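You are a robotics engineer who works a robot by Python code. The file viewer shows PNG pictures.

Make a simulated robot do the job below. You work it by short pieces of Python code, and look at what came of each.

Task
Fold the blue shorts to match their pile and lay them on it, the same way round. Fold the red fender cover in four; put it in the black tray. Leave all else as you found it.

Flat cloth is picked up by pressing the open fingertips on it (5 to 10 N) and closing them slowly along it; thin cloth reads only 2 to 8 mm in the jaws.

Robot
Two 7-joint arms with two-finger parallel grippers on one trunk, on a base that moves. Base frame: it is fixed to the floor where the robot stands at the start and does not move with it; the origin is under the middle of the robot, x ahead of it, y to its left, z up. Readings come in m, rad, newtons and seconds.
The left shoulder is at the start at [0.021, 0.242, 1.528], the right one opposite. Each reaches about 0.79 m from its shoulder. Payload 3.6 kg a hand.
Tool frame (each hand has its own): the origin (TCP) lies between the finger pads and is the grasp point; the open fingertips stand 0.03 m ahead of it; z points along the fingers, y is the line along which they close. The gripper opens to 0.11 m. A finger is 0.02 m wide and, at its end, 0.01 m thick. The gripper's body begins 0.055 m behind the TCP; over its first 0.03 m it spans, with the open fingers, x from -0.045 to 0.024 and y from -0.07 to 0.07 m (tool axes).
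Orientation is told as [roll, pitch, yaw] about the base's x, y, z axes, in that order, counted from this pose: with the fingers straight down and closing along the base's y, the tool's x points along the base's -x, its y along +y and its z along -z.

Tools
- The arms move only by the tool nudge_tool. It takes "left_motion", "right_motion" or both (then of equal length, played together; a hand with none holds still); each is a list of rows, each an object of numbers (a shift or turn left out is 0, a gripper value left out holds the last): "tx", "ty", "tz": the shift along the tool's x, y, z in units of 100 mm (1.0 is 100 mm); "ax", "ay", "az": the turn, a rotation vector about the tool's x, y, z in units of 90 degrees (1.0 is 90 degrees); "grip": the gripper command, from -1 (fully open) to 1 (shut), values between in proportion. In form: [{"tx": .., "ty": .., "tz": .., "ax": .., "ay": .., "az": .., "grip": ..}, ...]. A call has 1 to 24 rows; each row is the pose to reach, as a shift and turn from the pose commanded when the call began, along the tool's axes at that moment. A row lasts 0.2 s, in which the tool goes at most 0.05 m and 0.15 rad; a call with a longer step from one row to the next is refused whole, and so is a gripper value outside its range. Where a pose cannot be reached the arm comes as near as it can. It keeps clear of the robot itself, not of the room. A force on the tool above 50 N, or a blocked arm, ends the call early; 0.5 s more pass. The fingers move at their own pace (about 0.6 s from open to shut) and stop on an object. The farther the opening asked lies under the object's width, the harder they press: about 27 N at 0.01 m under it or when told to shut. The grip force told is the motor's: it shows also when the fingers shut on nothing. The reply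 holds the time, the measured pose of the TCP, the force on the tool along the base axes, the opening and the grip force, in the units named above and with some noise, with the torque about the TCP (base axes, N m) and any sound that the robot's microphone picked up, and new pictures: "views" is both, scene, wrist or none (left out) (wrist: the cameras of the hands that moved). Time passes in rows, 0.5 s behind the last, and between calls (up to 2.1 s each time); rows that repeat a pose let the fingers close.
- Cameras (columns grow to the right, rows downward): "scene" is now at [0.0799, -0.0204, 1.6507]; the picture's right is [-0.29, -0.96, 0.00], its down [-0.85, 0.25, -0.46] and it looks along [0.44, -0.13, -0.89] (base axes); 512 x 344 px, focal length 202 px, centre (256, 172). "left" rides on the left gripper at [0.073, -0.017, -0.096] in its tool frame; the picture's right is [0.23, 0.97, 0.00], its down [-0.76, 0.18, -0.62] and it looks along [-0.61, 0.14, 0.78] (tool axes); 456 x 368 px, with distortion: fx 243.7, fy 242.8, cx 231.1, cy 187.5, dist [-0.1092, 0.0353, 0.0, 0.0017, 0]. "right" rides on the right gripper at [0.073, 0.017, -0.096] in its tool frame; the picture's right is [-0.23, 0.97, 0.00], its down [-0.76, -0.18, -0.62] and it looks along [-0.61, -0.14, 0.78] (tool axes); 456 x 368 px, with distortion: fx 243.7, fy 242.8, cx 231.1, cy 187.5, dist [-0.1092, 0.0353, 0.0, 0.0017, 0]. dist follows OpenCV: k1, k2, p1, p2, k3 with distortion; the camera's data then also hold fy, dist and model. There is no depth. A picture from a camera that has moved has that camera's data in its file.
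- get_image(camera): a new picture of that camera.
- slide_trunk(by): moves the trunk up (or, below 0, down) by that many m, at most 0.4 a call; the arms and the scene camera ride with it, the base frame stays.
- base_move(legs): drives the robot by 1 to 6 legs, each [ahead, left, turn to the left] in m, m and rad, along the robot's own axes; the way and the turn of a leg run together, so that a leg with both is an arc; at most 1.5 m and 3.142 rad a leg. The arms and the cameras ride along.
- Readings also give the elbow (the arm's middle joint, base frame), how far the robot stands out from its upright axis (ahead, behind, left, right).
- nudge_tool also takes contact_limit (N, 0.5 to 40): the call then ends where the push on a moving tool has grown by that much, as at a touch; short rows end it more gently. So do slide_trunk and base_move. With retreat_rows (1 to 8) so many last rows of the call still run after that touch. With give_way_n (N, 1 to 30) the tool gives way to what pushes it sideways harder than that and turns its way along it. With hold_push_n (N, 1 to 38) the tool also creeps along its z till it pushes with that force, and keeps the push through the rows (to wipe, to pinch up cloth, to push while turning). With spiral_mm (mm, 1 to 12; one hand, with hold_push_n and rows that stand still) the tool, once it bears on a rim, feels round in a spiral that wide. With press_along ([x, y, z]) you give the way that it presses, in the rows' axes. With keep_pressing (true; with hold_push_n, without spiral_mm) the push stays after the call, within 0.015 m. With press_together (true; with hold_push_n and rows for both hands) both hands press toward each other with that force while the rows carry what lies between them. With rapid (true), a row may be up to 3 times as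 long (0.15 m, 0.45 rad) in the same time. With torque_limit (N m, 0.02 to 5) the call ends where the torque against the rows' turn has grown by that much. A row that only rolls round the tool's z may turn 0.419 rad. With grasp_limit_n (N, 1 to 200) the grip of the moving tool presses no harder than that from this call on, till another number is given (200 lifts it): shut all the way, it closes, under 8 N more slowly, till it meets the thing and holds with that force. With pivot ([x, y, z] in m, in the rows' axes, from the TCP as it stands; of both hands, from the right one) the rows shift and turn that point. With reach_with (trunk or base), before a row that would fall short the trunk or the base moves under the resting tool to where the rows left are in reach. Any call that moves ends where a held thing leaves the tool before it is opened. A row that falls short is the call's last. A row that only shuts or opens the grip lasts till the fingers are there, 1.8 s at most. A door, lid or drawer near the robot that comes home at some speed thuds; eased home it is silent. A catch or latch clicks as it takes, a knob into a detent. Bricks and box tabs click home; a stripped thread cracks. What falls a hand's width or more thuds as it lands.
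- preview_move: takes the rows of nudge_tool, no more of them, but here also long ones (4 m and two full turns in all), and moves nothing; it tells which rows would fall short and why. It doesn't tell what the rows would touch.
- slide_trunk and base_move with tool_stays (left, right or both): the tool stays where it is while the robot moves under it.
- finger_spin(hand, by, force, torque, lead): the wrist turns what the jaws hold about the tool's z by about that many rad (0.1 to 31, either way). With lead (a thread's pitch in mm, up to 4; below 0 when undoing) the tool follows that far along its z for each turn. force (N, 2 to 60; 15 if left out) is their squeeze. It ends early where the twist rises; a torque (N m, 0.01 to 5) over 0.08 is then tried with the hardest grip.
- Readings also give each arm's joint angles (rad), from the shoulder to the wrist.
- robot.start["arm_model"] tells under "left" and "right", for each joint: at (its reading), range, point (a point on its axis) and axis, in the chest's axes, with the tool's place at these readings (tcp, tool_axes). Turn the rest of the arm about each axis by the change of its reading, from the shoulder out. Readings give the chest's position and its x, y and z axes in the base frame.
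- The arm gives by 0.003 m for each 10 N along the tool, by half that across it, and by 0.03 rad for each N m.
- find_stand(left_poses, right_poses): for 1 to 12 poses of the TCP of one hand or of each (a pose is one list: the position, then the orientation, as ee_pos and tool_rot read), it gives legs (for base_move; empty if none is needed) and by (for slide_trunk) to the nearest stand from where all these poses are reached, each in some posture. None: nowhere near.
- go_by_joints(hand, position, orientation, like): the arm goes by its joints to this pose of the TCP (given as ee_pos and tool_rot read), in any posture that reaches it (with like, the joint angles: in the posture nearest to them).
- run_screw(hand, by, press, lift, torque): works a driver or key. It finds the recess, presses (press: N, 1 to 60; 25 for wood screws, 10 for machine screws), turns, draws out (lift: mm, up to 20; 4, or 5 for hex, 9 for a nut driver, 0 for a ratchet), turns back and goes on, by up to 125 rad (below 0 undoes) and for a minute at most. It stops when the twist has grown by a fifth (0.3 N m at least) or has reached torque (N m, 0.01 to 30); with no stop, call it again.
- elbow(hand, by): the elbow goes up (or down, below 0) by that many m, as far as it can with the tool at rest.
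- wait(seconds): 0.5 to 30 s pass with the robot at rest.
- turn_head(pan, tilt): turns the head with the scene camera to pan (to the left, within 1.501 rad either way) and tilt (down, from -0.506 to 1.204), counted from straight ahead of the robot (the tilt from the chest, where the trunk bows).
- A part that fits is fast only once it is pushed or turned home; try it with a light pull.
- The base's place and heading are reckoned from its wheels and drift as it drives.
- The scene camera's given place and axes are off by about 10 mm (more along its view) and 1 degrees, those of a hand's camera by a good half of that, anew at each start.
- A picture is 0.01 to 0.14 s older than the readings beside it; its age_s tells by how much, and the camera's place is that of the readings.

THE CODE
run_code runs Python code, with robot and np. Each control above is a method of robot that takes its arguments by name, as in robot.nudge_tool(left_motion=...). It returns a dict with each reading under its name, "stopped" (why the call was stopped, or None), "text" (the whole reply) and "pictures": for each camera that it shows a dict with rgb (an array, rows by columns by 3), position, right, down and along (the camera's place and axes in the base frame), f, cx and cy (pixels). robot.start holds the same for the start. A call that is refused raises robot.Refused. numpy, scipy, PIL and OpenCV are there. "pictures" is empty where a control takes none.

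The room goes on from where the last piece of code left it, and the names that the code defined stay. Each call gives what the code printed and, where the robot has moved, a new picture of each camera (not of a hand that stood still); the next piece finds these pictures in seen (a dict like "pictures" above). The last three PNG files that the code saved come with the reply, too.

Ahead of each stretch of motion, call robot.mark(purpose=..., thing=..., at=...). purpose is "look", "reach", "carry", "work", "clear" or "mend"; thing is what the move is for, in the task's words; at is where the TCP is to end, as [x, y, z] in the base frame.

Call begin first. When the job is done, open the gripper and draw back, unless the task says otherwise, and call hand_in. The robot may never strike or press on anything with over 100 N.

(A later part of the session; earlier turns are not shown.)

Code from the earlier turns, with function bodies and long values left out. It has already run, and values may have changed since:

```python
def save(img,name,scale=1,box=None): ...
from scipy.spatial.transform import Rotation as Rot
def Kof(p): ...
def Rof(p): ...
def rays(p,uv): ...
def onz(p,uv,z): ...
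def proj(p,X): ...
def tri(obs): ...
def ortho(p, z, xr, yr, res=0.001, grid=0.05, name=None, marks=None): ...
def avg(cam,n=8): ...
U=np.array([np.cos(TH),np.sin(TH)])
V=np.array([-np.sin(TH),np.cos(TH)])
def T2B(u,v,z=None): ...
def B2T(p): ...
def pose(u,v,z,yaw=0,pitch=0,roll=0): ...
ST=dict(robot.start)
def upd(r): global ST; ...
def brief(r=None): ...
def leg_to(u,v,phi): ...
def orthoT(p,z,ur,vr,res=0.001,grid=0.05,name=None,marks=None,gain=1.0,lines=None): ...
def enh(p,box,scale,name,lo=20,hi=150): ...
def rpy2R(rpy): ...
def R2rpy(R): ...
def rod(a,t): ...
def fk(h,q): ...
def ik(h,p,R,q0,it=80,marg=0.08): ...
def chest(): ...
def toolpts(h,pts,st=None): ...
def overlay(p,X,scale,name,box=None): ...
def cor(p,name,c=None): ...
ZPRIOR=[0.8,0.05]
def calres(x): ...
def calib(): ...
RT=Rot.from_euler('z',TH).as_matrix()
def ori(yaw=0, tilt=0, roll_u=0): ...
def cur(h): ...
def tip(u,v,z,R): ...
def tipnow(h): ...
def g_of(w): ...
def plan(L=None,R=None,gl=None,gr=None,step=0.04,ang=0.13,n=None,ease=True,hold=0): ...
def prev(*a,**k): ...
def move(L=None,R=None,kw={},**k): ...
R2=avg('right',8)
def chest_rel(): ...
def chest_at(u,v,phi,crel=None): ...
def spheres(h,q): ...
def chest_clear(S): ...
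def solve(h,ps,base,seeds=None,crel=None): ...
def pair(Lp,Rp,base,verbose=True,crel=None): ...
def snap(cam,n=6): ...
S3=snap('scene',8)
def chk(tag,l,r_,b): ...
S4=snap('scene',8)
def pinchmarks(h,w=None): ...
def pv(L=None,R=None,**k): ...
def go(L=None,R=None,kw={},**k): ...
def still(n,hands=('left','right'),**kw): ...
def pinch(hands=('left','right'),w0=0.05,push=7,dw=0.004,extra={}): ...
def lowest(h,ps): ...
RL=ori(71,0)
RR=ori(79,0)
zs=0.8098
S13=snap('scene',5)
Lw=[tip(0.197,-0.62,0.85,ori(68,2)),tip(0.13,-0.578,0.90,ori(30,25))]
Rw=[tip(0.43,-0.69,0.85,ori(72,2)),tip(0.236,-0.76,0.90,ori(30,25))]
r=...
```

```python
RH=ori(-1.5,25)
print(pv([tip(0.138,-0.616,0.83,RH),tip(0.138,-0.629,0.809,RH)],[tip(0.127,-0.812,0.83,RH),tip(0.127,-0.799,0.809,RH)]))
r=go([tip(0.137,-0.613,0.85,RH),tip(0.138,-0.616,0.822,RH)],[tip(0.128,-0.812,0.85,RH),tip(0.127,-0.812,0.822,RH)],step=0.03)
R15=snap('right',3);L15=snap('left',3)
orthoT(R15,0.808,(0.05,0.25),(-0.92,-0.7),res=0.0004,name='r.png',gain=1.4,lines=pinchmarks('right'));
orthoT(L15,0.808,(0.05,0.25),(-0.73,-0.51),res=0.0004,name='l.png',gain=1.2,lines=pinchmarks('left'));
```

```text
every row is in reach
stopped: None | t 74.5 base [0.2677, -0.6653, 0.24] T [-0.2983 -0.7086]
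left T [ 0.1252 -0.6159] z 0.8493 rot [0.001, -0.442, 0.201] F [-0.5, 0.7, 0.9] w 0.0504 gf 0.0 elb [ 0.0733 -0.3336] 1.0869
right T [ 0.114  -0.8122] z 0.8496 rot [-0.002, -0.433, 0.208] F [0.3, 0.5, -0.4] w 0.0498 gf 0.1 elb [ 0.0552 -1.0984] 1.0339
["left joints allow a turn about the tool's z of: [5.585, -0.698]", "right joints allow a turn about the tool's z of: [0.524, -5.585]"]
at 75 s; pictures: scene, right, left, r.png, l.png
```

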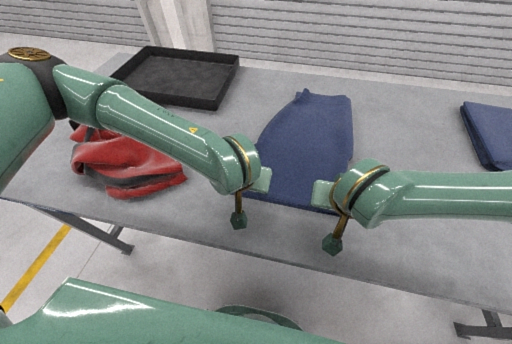

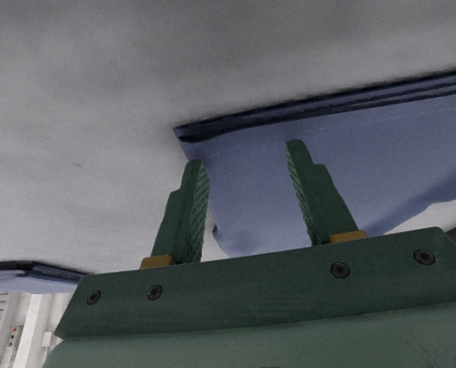

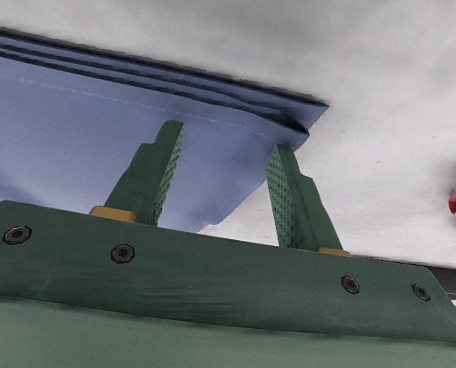

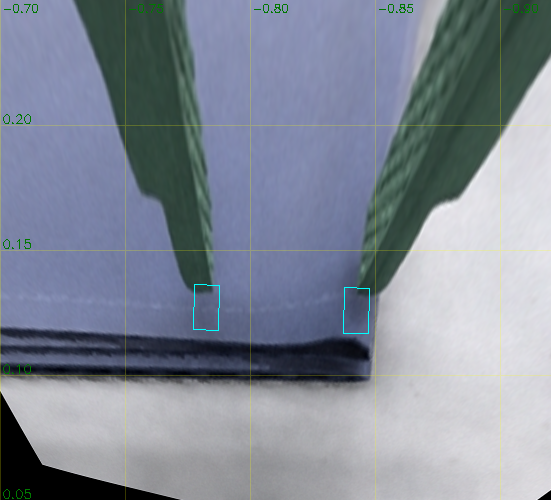

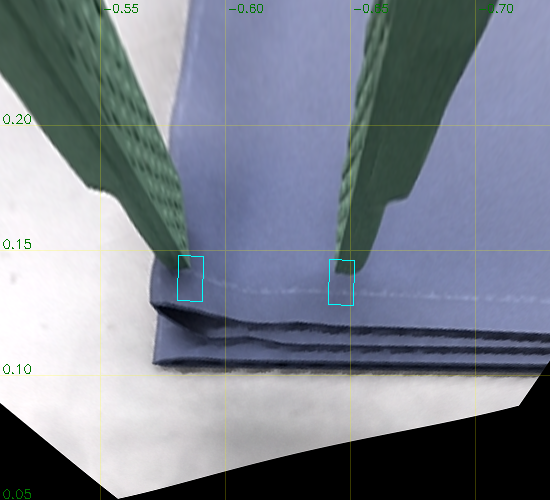

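```python
robot.mark(purpose='work',thing='blue shorts (pinch hems)',at=list(T2B(0.125,-0.63,0.838)))
r=go([tip(0.138,-0.617,0.8105,RH)],[tip(0.127,-0.809,0.8105,RH)],n=3,ease=False)
def pinch2(shift,w0=0.05,push=8,n=12,pre=3,wend=0.013,extra={}):
    # shift: {hand: base-frame vector travelled while closing}
    o={}
    for h,d in shift.items():
        p,R=cur(h); dt=np.array(d)@R*10; rows=[{'tx':0.0} for _ in range(pre)]
        for i in range(1,n+1):
            f=i/n; rows.append(dict(tx=float(dt[0]*f),ty=float(dt[1]*f),tz=float(dt[2]*f),grip=g_of(w0+(wend-w0)*f)))
        rows+=[dict(rows[-1],grip=1.0) for _ in range(3)]
        o[h+'_motion']=rows
    r=upd(robot.nudge_tool(**o,hold_push_n=push,**extra)); brief(r); return r
V3=np.r_[V,0];U3=np.r_[U,0]
r=pinch2({'left':-0.013*V3,'right':0.013*V3},pre=4)
L6=snap('left',3);R6=snap('right',3)
enh(R6,(130,60,370,230),5,'r.png',10,170)
enh(L6,(130,60,370,230),5,'l.png',10,200)
```

```text
stopped: None | t 75.4 base [0.2677, -0.6653, 0.24] T [-0.2983 -0.7086]
left T [ 0.1258 -0.6157] z 0.8381 rot [0.002, -0.433, 0.203] F [0.2, 1.2, 1.5] w 0.0504 gf 0.1 elb [ 0.0724 -0.3336] 1.079
right T [ 0.1143 -0.808 ] z 0.8382 rot [0.0, -0.441, 0.197] F [0.6, 0.1, 0.1] w 0.0498 gf 0.1 elb [ 0.0549 -1.0941] 1.025
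["left joints allow a turn about the tool's z of: [5.585, -0.698]", "right joints allow a turn about the tool's z of: [0.524, -5.585]"]
stopped: None | t 84.2 base [0.2677, -0.6653, 0.24] T [-0.2983 -0.7086]
left T [ 0.1278 -0.6301] z 0.8359 rot [-0.007, -0.438, 0.21] F [0.0, -0.7, 8.1] w 0.0063 gf 5.4 elb [ 0.0775 -0.3469] 1.0749
right T [ 0.1174 -0.794 ] z 0.8364 rot [0.009, -0.448, 0.199] F [0.5, 3.0, 9.7] w 0.0066 gf 22.2 elb [ 0.0603 -1.081 ] 1.022
at 84 s; pictures: scene, right, left, r.png, l.png
```

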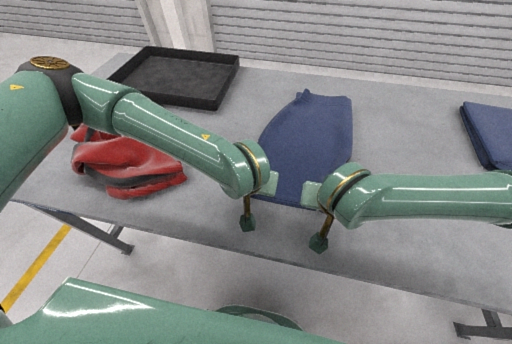

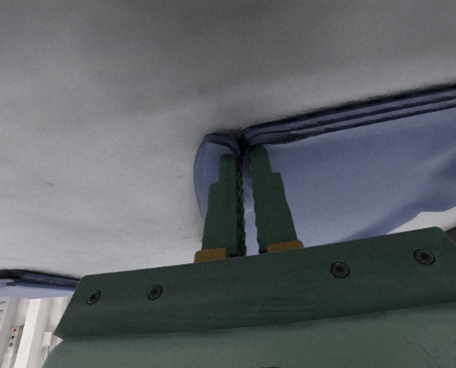

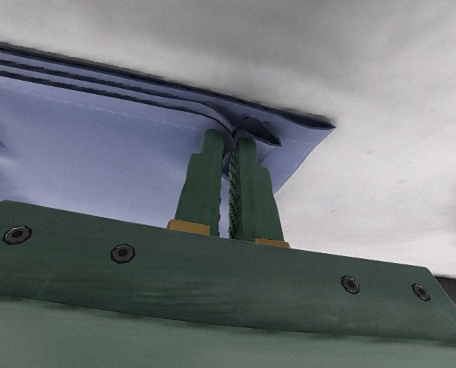

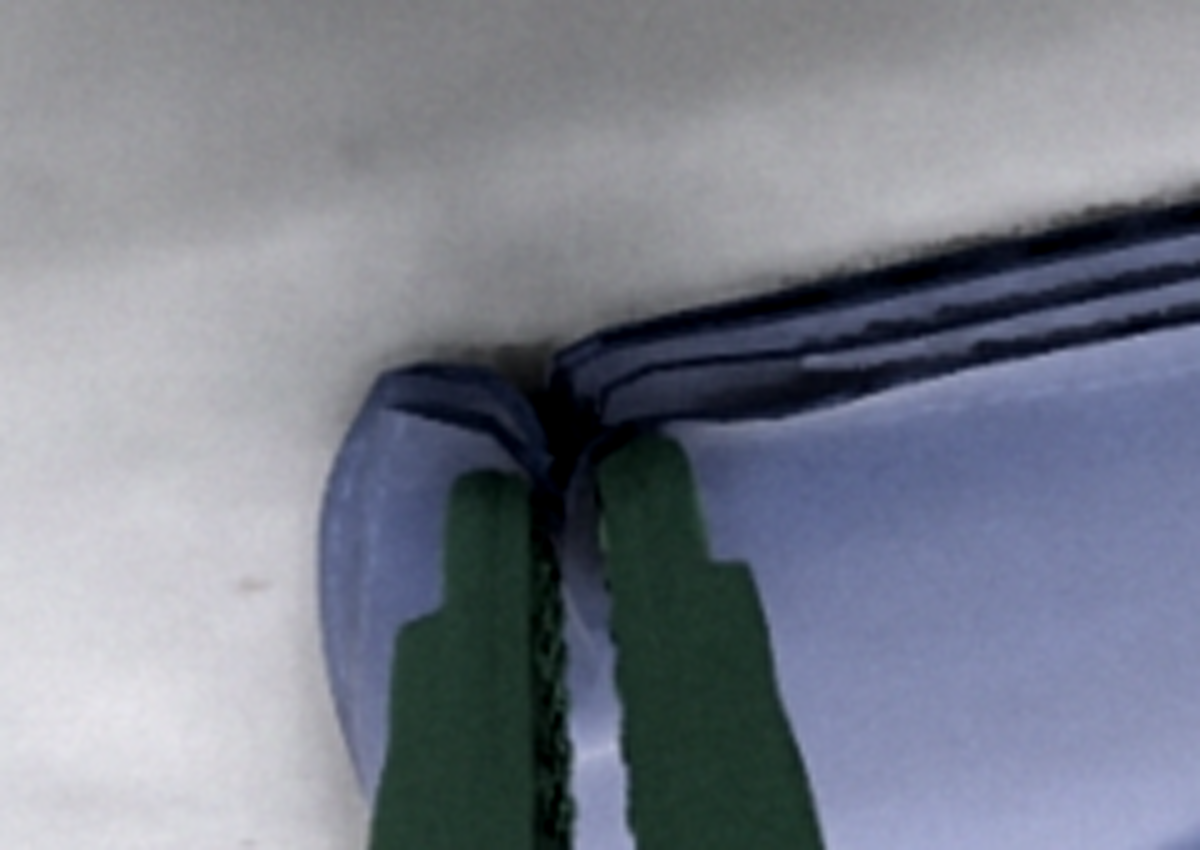

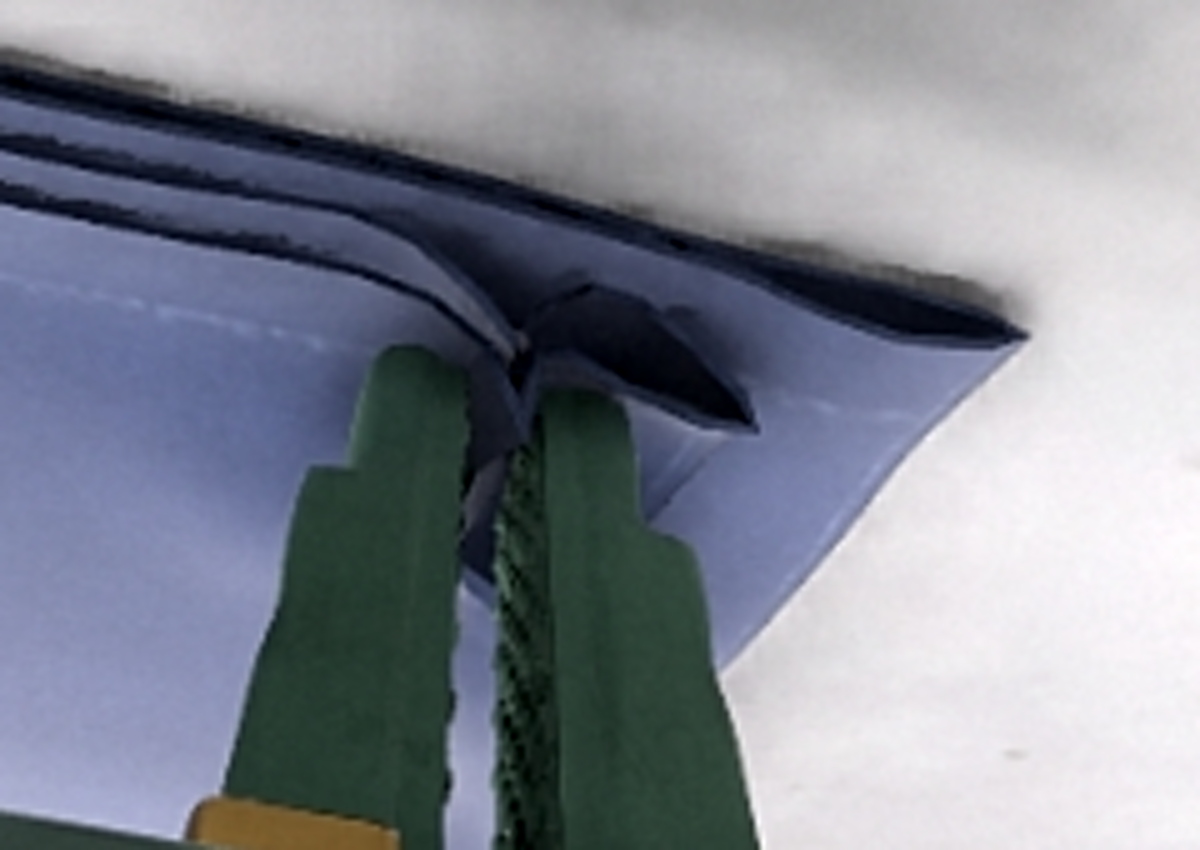

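```python
print(ST['left_moment'],ST['right_moment'],ST['left_ft_force'],ST['right_ft_force'])
print(np.array(ST['left_moment'])@RT, np.array(ST['right_moment'])@RT)
orthoT(L6,0.803,(0.05,0.25),(-0.73,-0.51),res=0.0003,name='l.png',gain=1.4,lines=pinchmarks('left'));
orthoT(R6,0.803,(0.05,0.25),(-0.92,-0.7),res=0.0003,name='r.png',gain=1.6,lines=pinchmarks('right'));
```

```text
[-0.15, 0.0, -0.05] [0.07, -0.06, 0.02] [0.0, -0.7, 8.1] [0.5, 3.0, 9.7]
[-0.1461  0.0339 -0.05  ] [ 0.0546 -0.0743  0.02  ]
at 84 s; pictures: l.png, r.png
```

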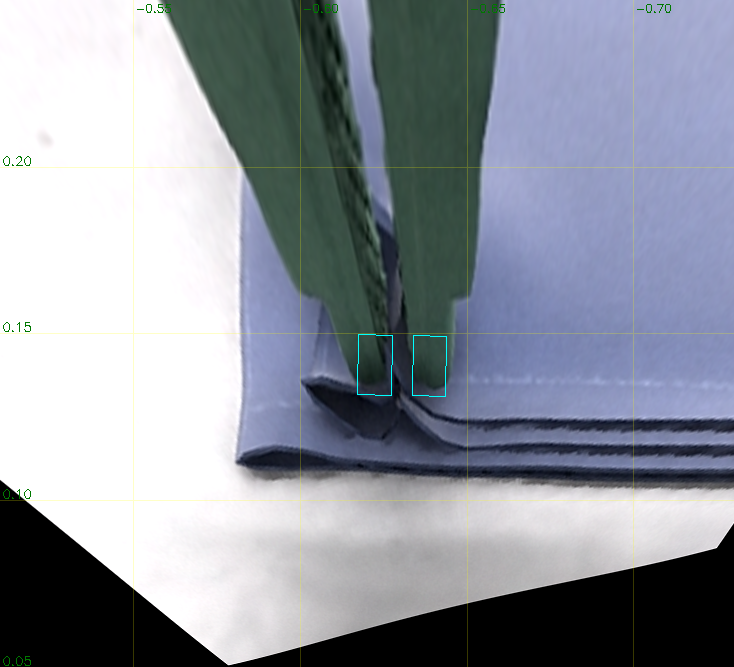

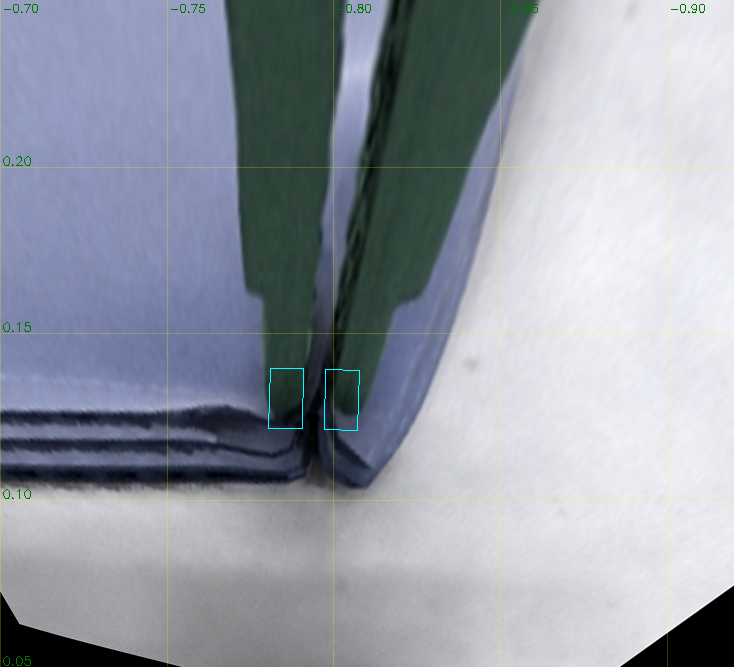

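```python
robot.mark(purpose='mend',thing='blue shorts (lower hem corner missed)',at=list(T2B(0.12,-0.62,0.838)))
RL=ori(4,20,-2)
o=plan([tip(0.139,-0.628,0.818,ori(0,24,-0.5)),tip(0.130,-0.619,0.824,RL)],None,n=5,ease=False)
for i,r_ in enumerate(o['left_motion']): r_['grip']=g_of([0.02,0.03,0.04,0.047,0.047][i])
r=upd(robot.nudge_tool(**o)); brief(r)
L6=snap('left',3)
enh(L6,(130,60,370,230),5,'a.png',10,200)
orthoT(L6,0.804,(0.05,0.25),(-0.73,-0.51),res=0.0003,name='l.png',gain=1.4,lines=pinchmarks('left'));
```

```text
stopped: None | t 85.8 base [0.2678, -0.6653, 0.24] T [-0.2982 -0.7086]
left T [ 0.1203 -0.6181] z 0.8486 rot [-0.033, -0.338, 0.305] F [0.1, 1.1, 1.1] w 0.0474 gf 0.0 elb [ 0.0742 -0.3347] 1.088
right T [ 0.1173 -0.7943] z 0.8364 rot [0.007, -0.448, 0.199] F [1.9, 2.1, 9.3] w 0.0066 gf 21.4 elb [ 0.06  -1.082] 1.022
at 86 s; pictures: scene, left, a.png, l.png
```

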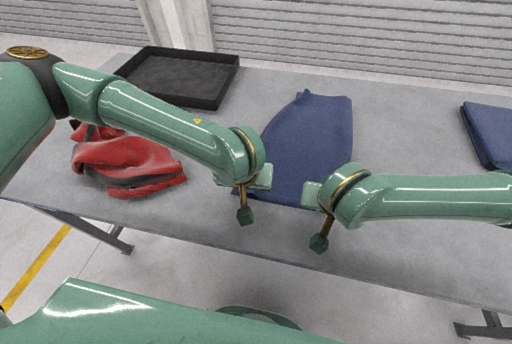

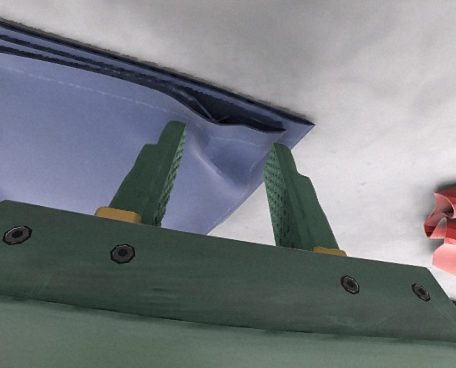

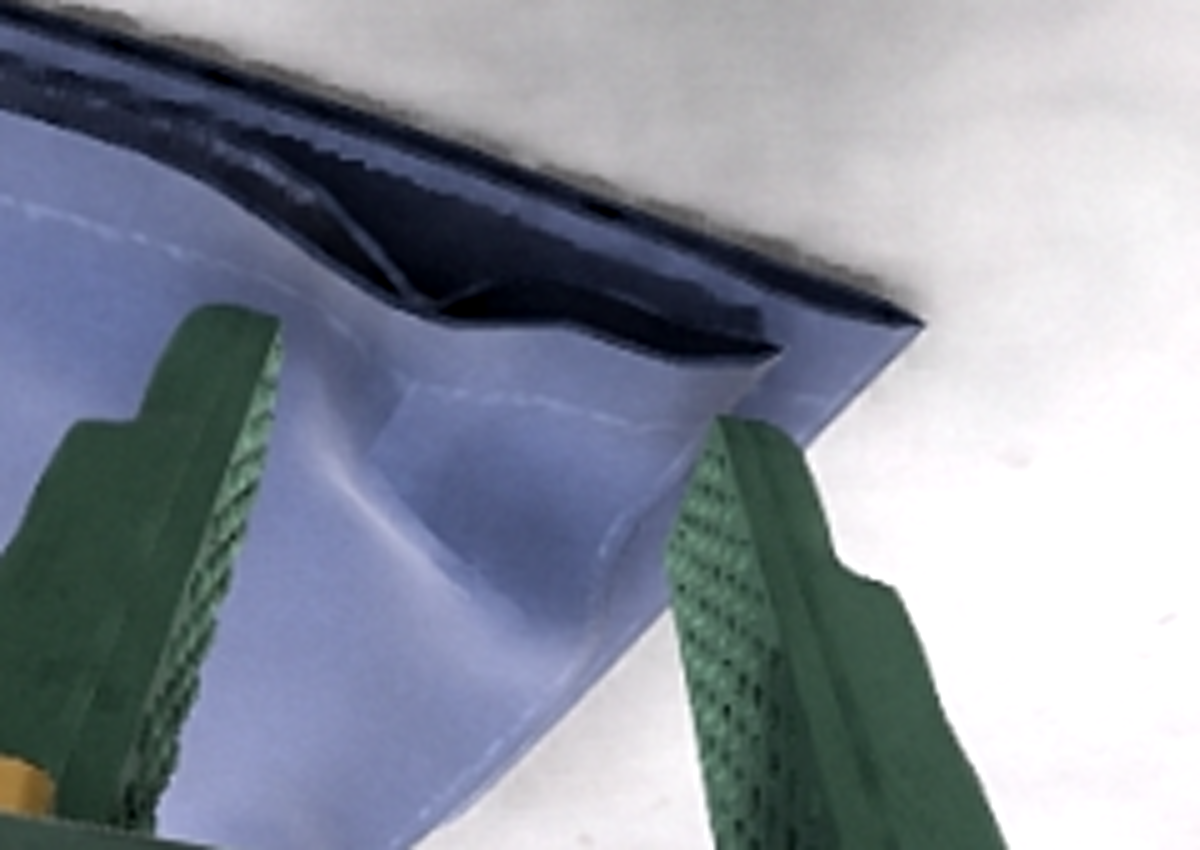

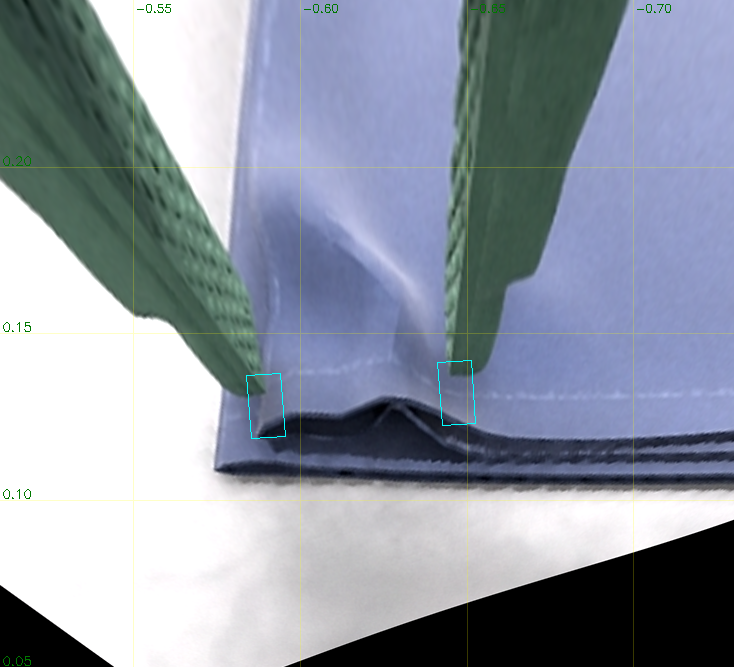

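```python
r=go([tip(0.128,-0.614,0.816,ori(3,20,-4.5)),tip(0.128,-0.614,0.8085,ori(3,20,-4.5))],None,gl=0.055,n=4,ease=False)
r=still(4,hands=('left',),hold_push_n=8); print(tipnow('left'),np.array(ST['left_moment'])@RT,np.array(ST['left_ft_force'])@RT)
L6=snap('left',3)
enh(L6,(130,60,370,230),5,'a.png',10,200)
```

```text
stopped: None | t 87.1 base [0.2677, -0.6653, 0.24] T [-0.2983 -0.7086]
left T [ 0.118  -0.6119] z 0.8367 rot [-0.082, -0.344, 0.306] F [-0.3, 0.4, 2.0] w 0.0552 gf 0.1 elb [ 0.0638 -0.3181] 1.0742
right T [ 0.1172 -0.7944] z 0.8364 rot [0.007, -0.45, 0.199] F [1.7, 2.3, 9.7] w 0.0066 gf 21.2 elb [ 0.06  -1.082] 1.022
["left joints allow a turn about the tool's z of: [5.411, -0.698]"]
stopped: None | t 88.1 base [0.2677, -0.6653, 0.24] T [-0.2983 -0.7086]
left T [ 0.1186 -0.6116] z 0.8359 rot [-0.079, -0.346, 0.306] F [-1.4, -0.5, 7.2] w 0.0552 gf 0.0 elb [ 0.0642 -0.3191] 1.0729
right T [ 0.1171 -0.7946] z 0.8364 rot [0.007, -0.45, 0.199] F [2.3, 2.5, 9.8] w 0.0066 gf 21.8 elb [ 0.06  -1.082] 1.022
[ 0.1289 -0.6132  0.8078] [0.0405 0.0419 0.    ] [-1.4768 -0.1706  7.2   ]
at 89 s; pictures: scene, left, a.png
```

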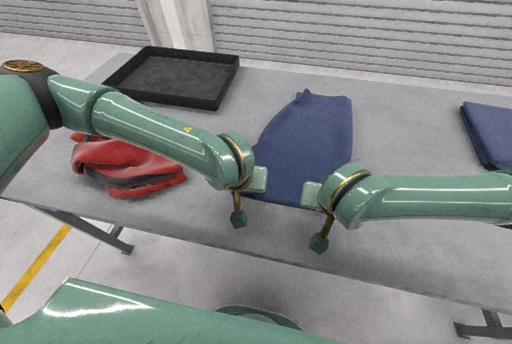

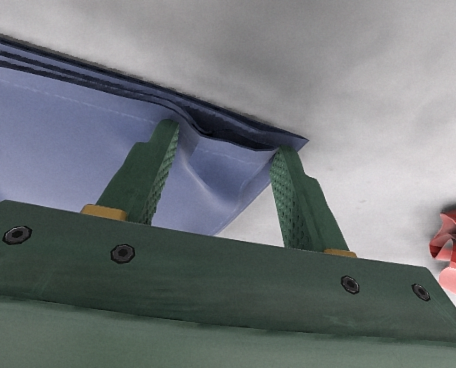

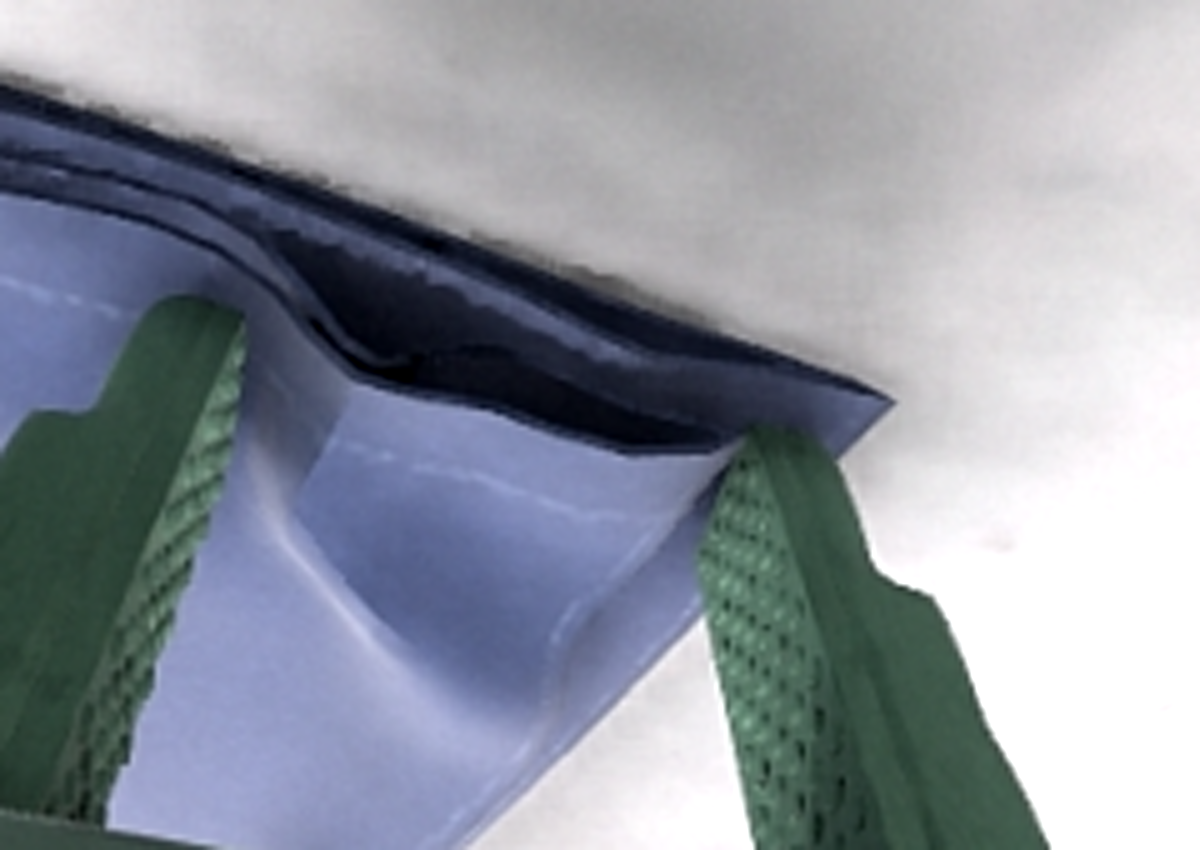

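```python
def rowsfrom(h,poses,grips):
    p0,R_0=cur(h); rows=[]
    for (p,R),g in zip(poses,grips):
        a=(p-p0)@R_0*10; b=Rot.from_matrix(R_0.T@R).as_rotvec()/(np.pi/2)
        d=dict(tx=float(a[0]),ty=float(a[1]),tz=float(a[2]),ax=float(b[0]),ay=float(b[1]),az=float(b[2]))
        if g is not None: d['grip']=g
        rows.append(d)
    return rows
t0=tipnow('left'); p0,R_0=cur('left')
ws=np.linspace(0.055,0.013,11)[1:]; poses=[];gr=[]
for w in ws:
    th=min(np.degrees(np.arcsin(0.0052/(w+0.01))),10)
    Rr=RT@Rot.from_euler('x',-(th-4.5),degrees=True).as_matrix()@RT.T@R_0
    poses.append(tip(t0[0],t0[1]-(0.055-w)/2*0.9,t0[2],Rr)); gr.append(g_of(w))
poses+=[poses[-1]]*3; gr+=[1.0]*3
r=upd(robot.nudge_tool(left_motion=rowsfrom('left',poses,gr),hold_push_n=8)); brief(r)
L6=snap('left',3)
enh(L6,(130,60,370,230),5,'a.png',10,200)
```

```text
stopped: None | t 98.1 base [0.2678, -0.6653, 0.24] T [-0.2982 -0.7086]
left T [ 0.12  -0.628] z 0.8353 rot [-0.183, -0.346, 0.344] F [1.1, 1.3, 9.0] w 0.0087 gf 13.2 elb [ 0.06   -0.3161] 1.0619
right T [ 0.1171 -0.7946] z 0.8364 rot [0.007, -0.45, 0.199] F [2.1, 2.6, 9.5] w 0.0066 gf 21.7 elb [ 0.06  -1.082] 1.022
at 98 s; pictures: scene, left, a.png
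```

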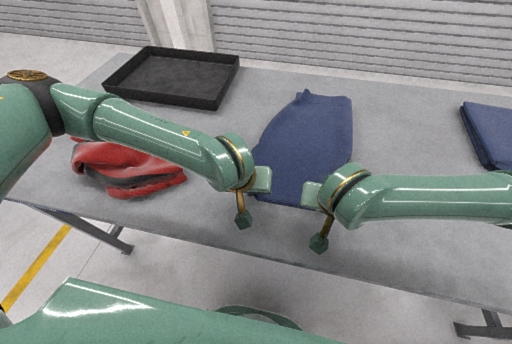

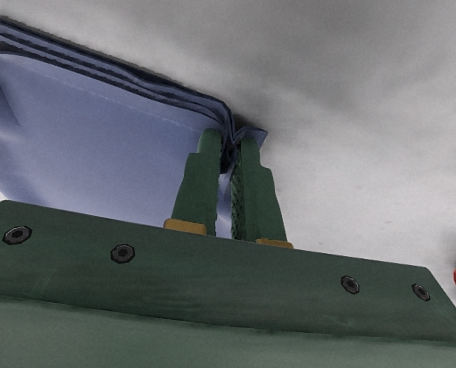

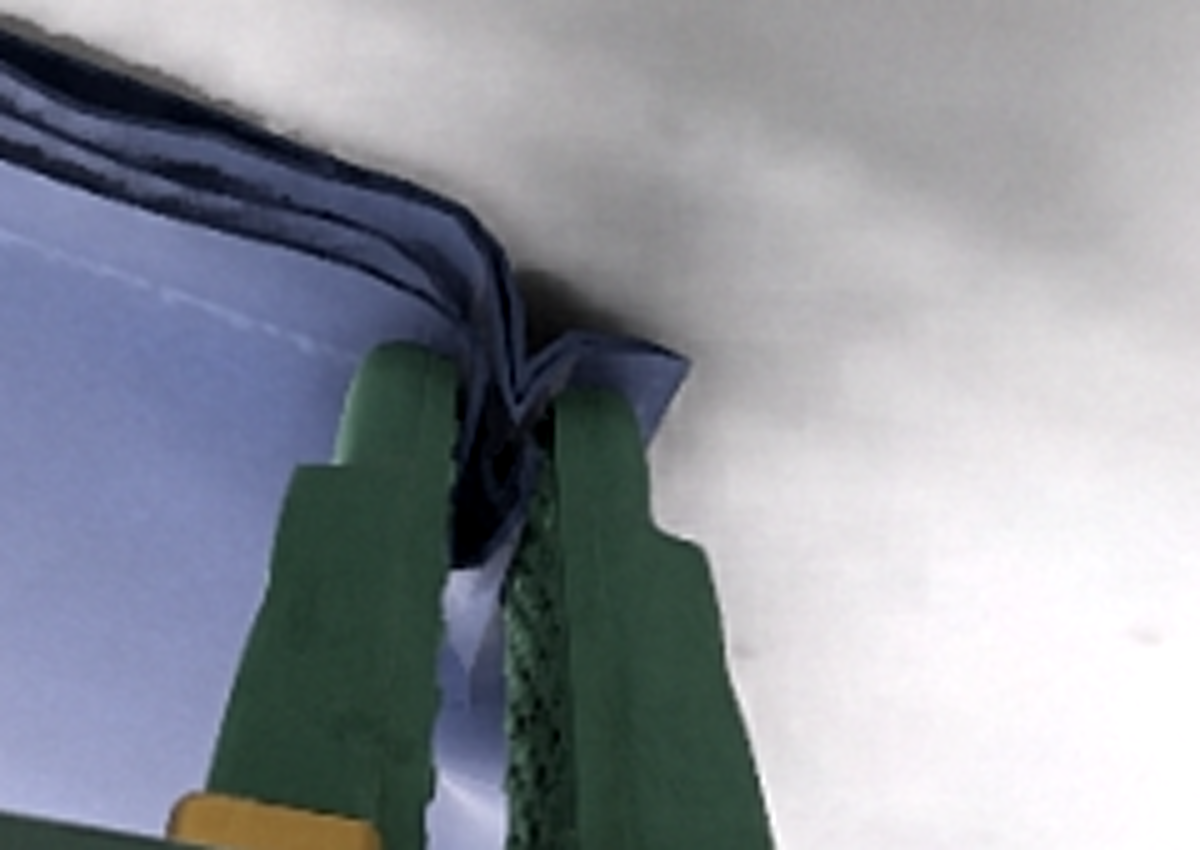

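```python
robot.mark(purpose='work',thing='blue shorts (fold legs up)',at=list(T2B(0.50,-0.63,0.865)))
tl=tipnow('left');tr=tipnow('right');print(tl,tr)
Lw=[tip(tl[0]+0.012,tl[1],0.835,ori(3,19,-10)),tip(0.19,tl[1],0.89,ori(2,14,-8)),tip(0.255,tl[1],0.925,ori(0,8,-6))]
Rw=[tip(tr[0]+0.012,tr[1],0.835,ori(-1.5,23,2)),tip(0.19,tr[1],0.89,ori(-1.5,16,4)),tip(0.255,tr[1],0.925,ori(0,8,6))]
r=go(Lw,Rw,step=0.03)
if r and not r['stopped']:
    S16=snap('scene',3); enh(S16,(180,60,420,260),5,'a.png',10,170)
    r=upd(robot.base_move(legs=[leg_to(-0.162,-0.71,0)])); brief(r)
    S17=snap('scene',3); enh(S17,(180,60,420,300),5,'b.png',10,170)
```

```text
[ 0.1305 -0.6323  0.8075] [ 0.1302 -0.7948  0.8094]
stopped: None | t 100.8 base [0.2677, -0.6653, 0.24] T [-0.2983 -0.7086]
left T [ 0.2511 -0.6305] z 0.9506 rot [-0.112, -0.136, 0.242] F [0.2, -0.5, 0.0] w 0.0081 gf 11.4 elb [ 0.0846 -0.3558] 1.1379
right T [ 0.2513 -0.7994] z 0.9484 rot [0.103, -0.129, 0.209] F [-0.4, 1.2, -0.3] w 0.006 gf 20.0 elb [ 0.0841 -1.0668] 1.0939
["left joints allow a turn about the tool's z of: [5.061, -1.92]", "right joints allow a turn about the tool's z of: [1.92, -5.236]"]
stopped: None | t 103.5 base [0.3993, -0.6357, 0.23] T [-0.1634 -0.7095]
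left T [ 0.389  -0.6381] z 0.9505 rot [-0.112, -0.136, 0.23] F [-0.2, -0.8, -0.5] w 0.0081 gf 10.3 elb [ 0.2259 -0.3619] 1.1381
right T [ 0.3875 -0.8072] z 0.9487 rot [0.103, -0.129, 0.199] F [-0.4, 1.1, -0.5] w 0.006 gf 19.9 elb [ 0.2171 -1.0732] 1.0942
at 104 s; pictures: scene, right, left, a.png, b.png
```

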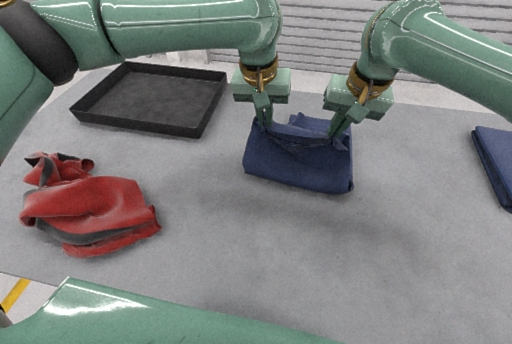

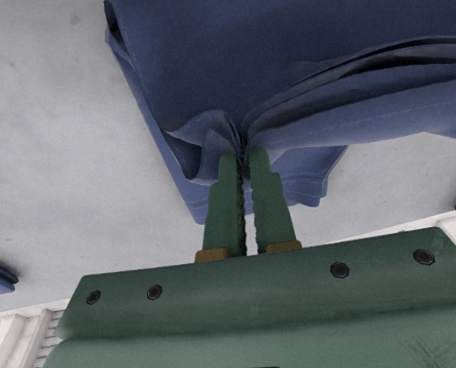

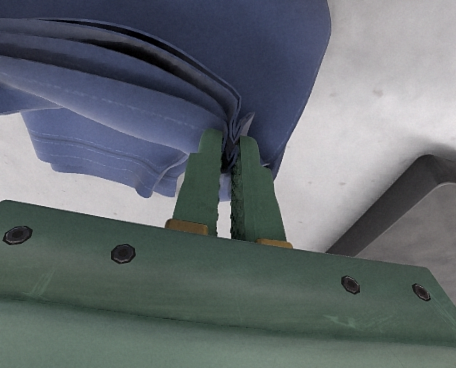

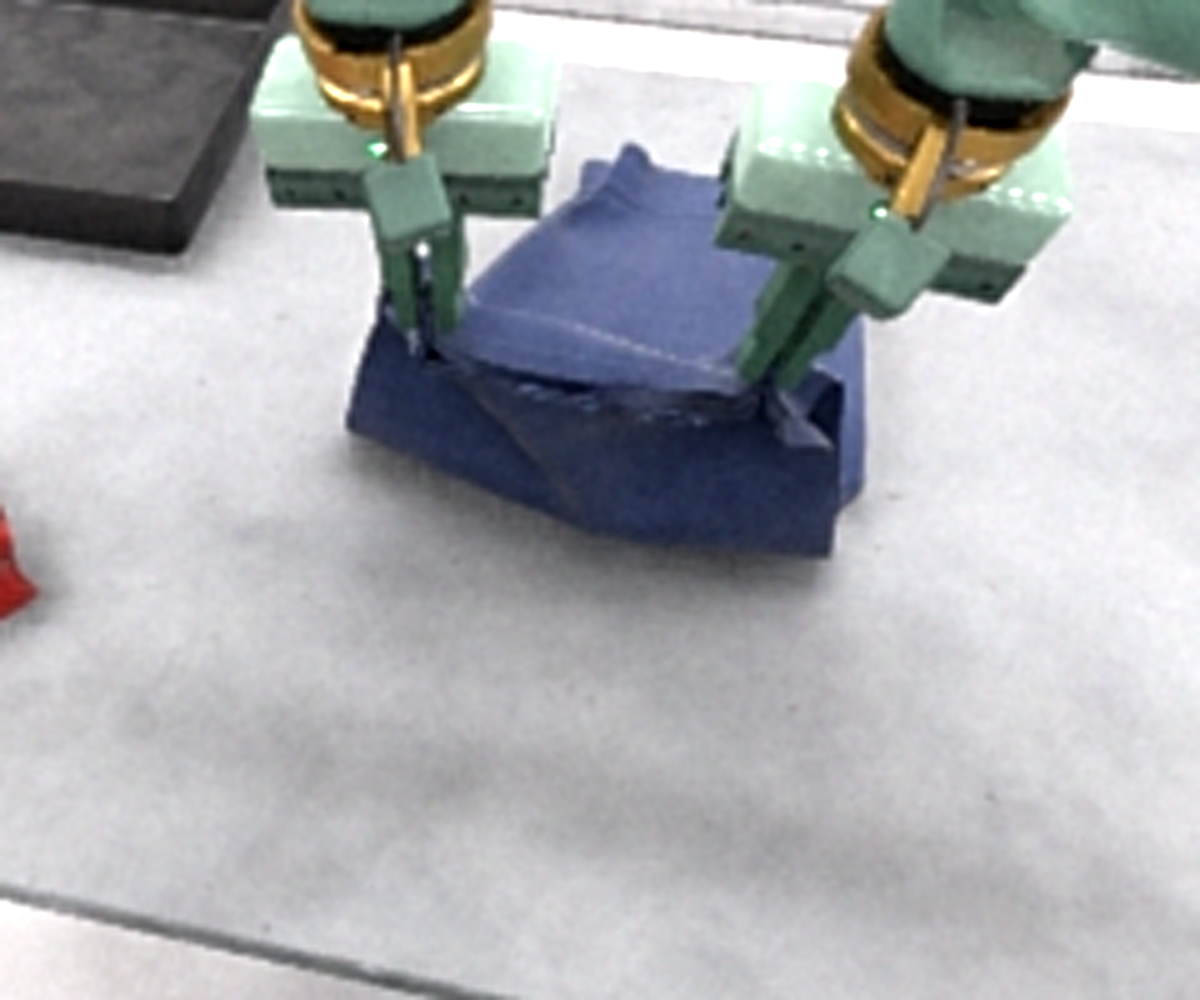

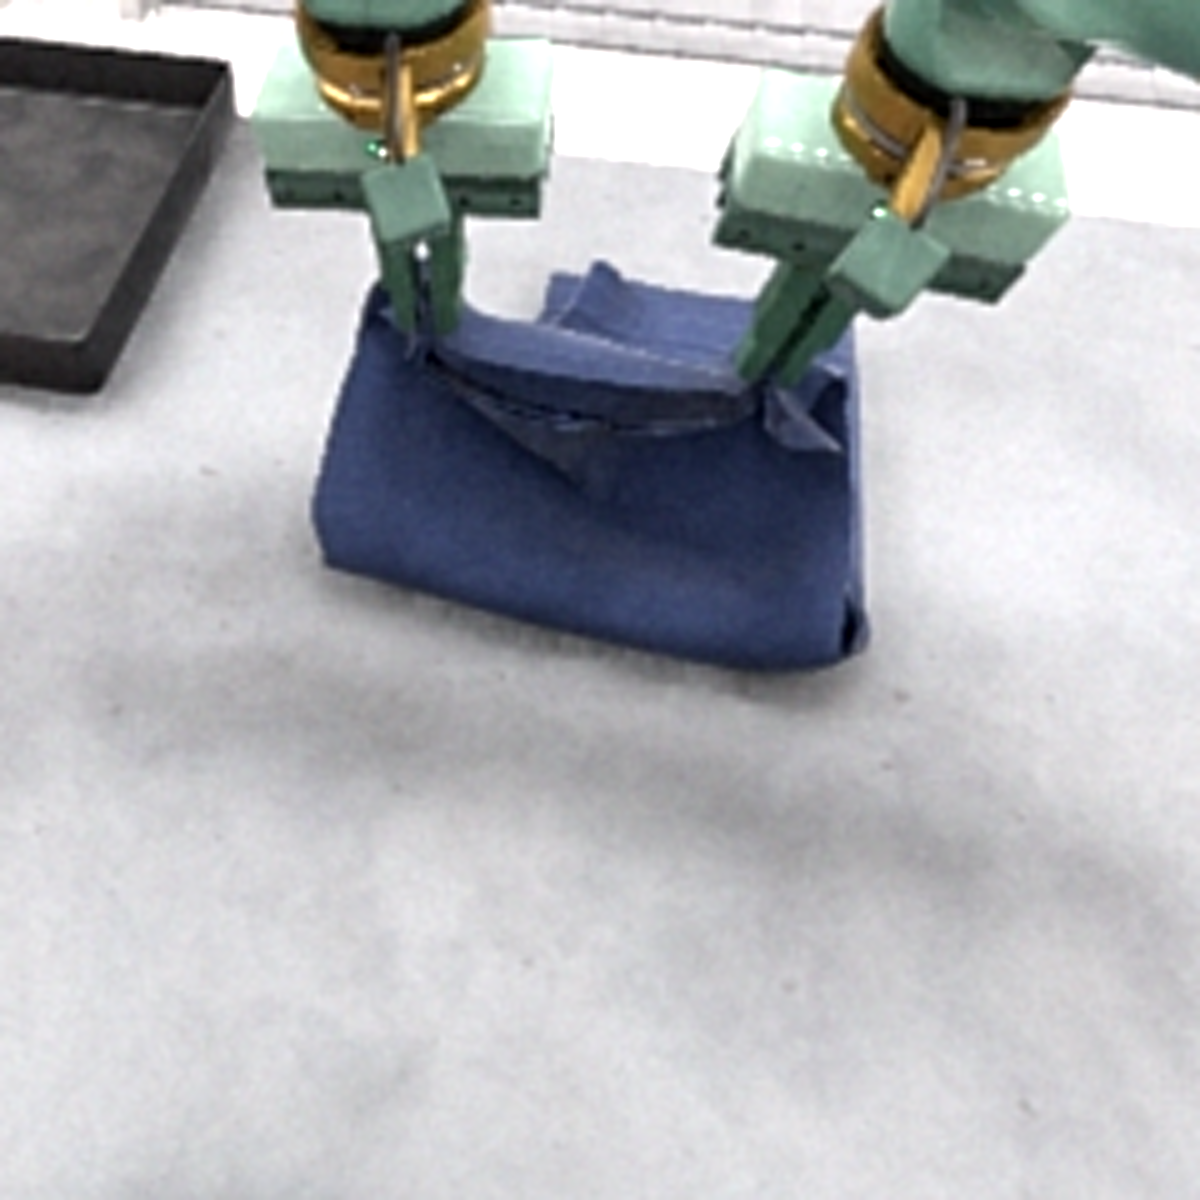

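```python
tl=tipnow('left');tr=tipnow('right');print(tl,tr)
Lw=[tip(0.435,-0.634,0.885,ori(0,2,-6)),tip(0.468,-0.633,0.845,ori(0,-5,-6))]
Rw=[tip(0.435,-0.797,0.885,ori(0,2,6)),tip(0.468,-0.796,0.845,ori(0,-5,6))]
r=go(Lw,Rw,step=0.03)
S17=snap('scene',5); enh(S17,(200,60,400,240),6,'b.png',10,170)
orthoT(S17,0.81,(0.2,0.7),(-1.0,-0.45),res=0.0006,name='a.png',gain=1.5);
```

```text
[ 0.393  -0.6414  0.921 ] [ 0.3914 -0.8043  0.9191]
stopped: None | t 105.0 base [0.3992, -0.6357, 0.23] T [-0.1635 -0.7095]
left T [ 0.4702 -0.6302] z 0.8746 rot [-0.105, 0.091, 0.22] F [-0.2, -0.9, -0.5] w 0.0078 gf 11.0 elb [ 0.2416 -0.4577] 1.0879
right T [ 0.4703 -0.7995] z 0.8743 rot [0.105, 0.087, 0.238] F [-0.5, 0.3, 0.3] w 0.006 gf 19.9 elb [ 0.2385 -0.9681] 1.067
["left joints allow a turn about the tool's z of: [4.363, -1.92]", "right joints allow a turn about the tool's z of: [1.92, -4.363]"]
at 105 s; pictures: scene, right, left, b.png, a.png
```

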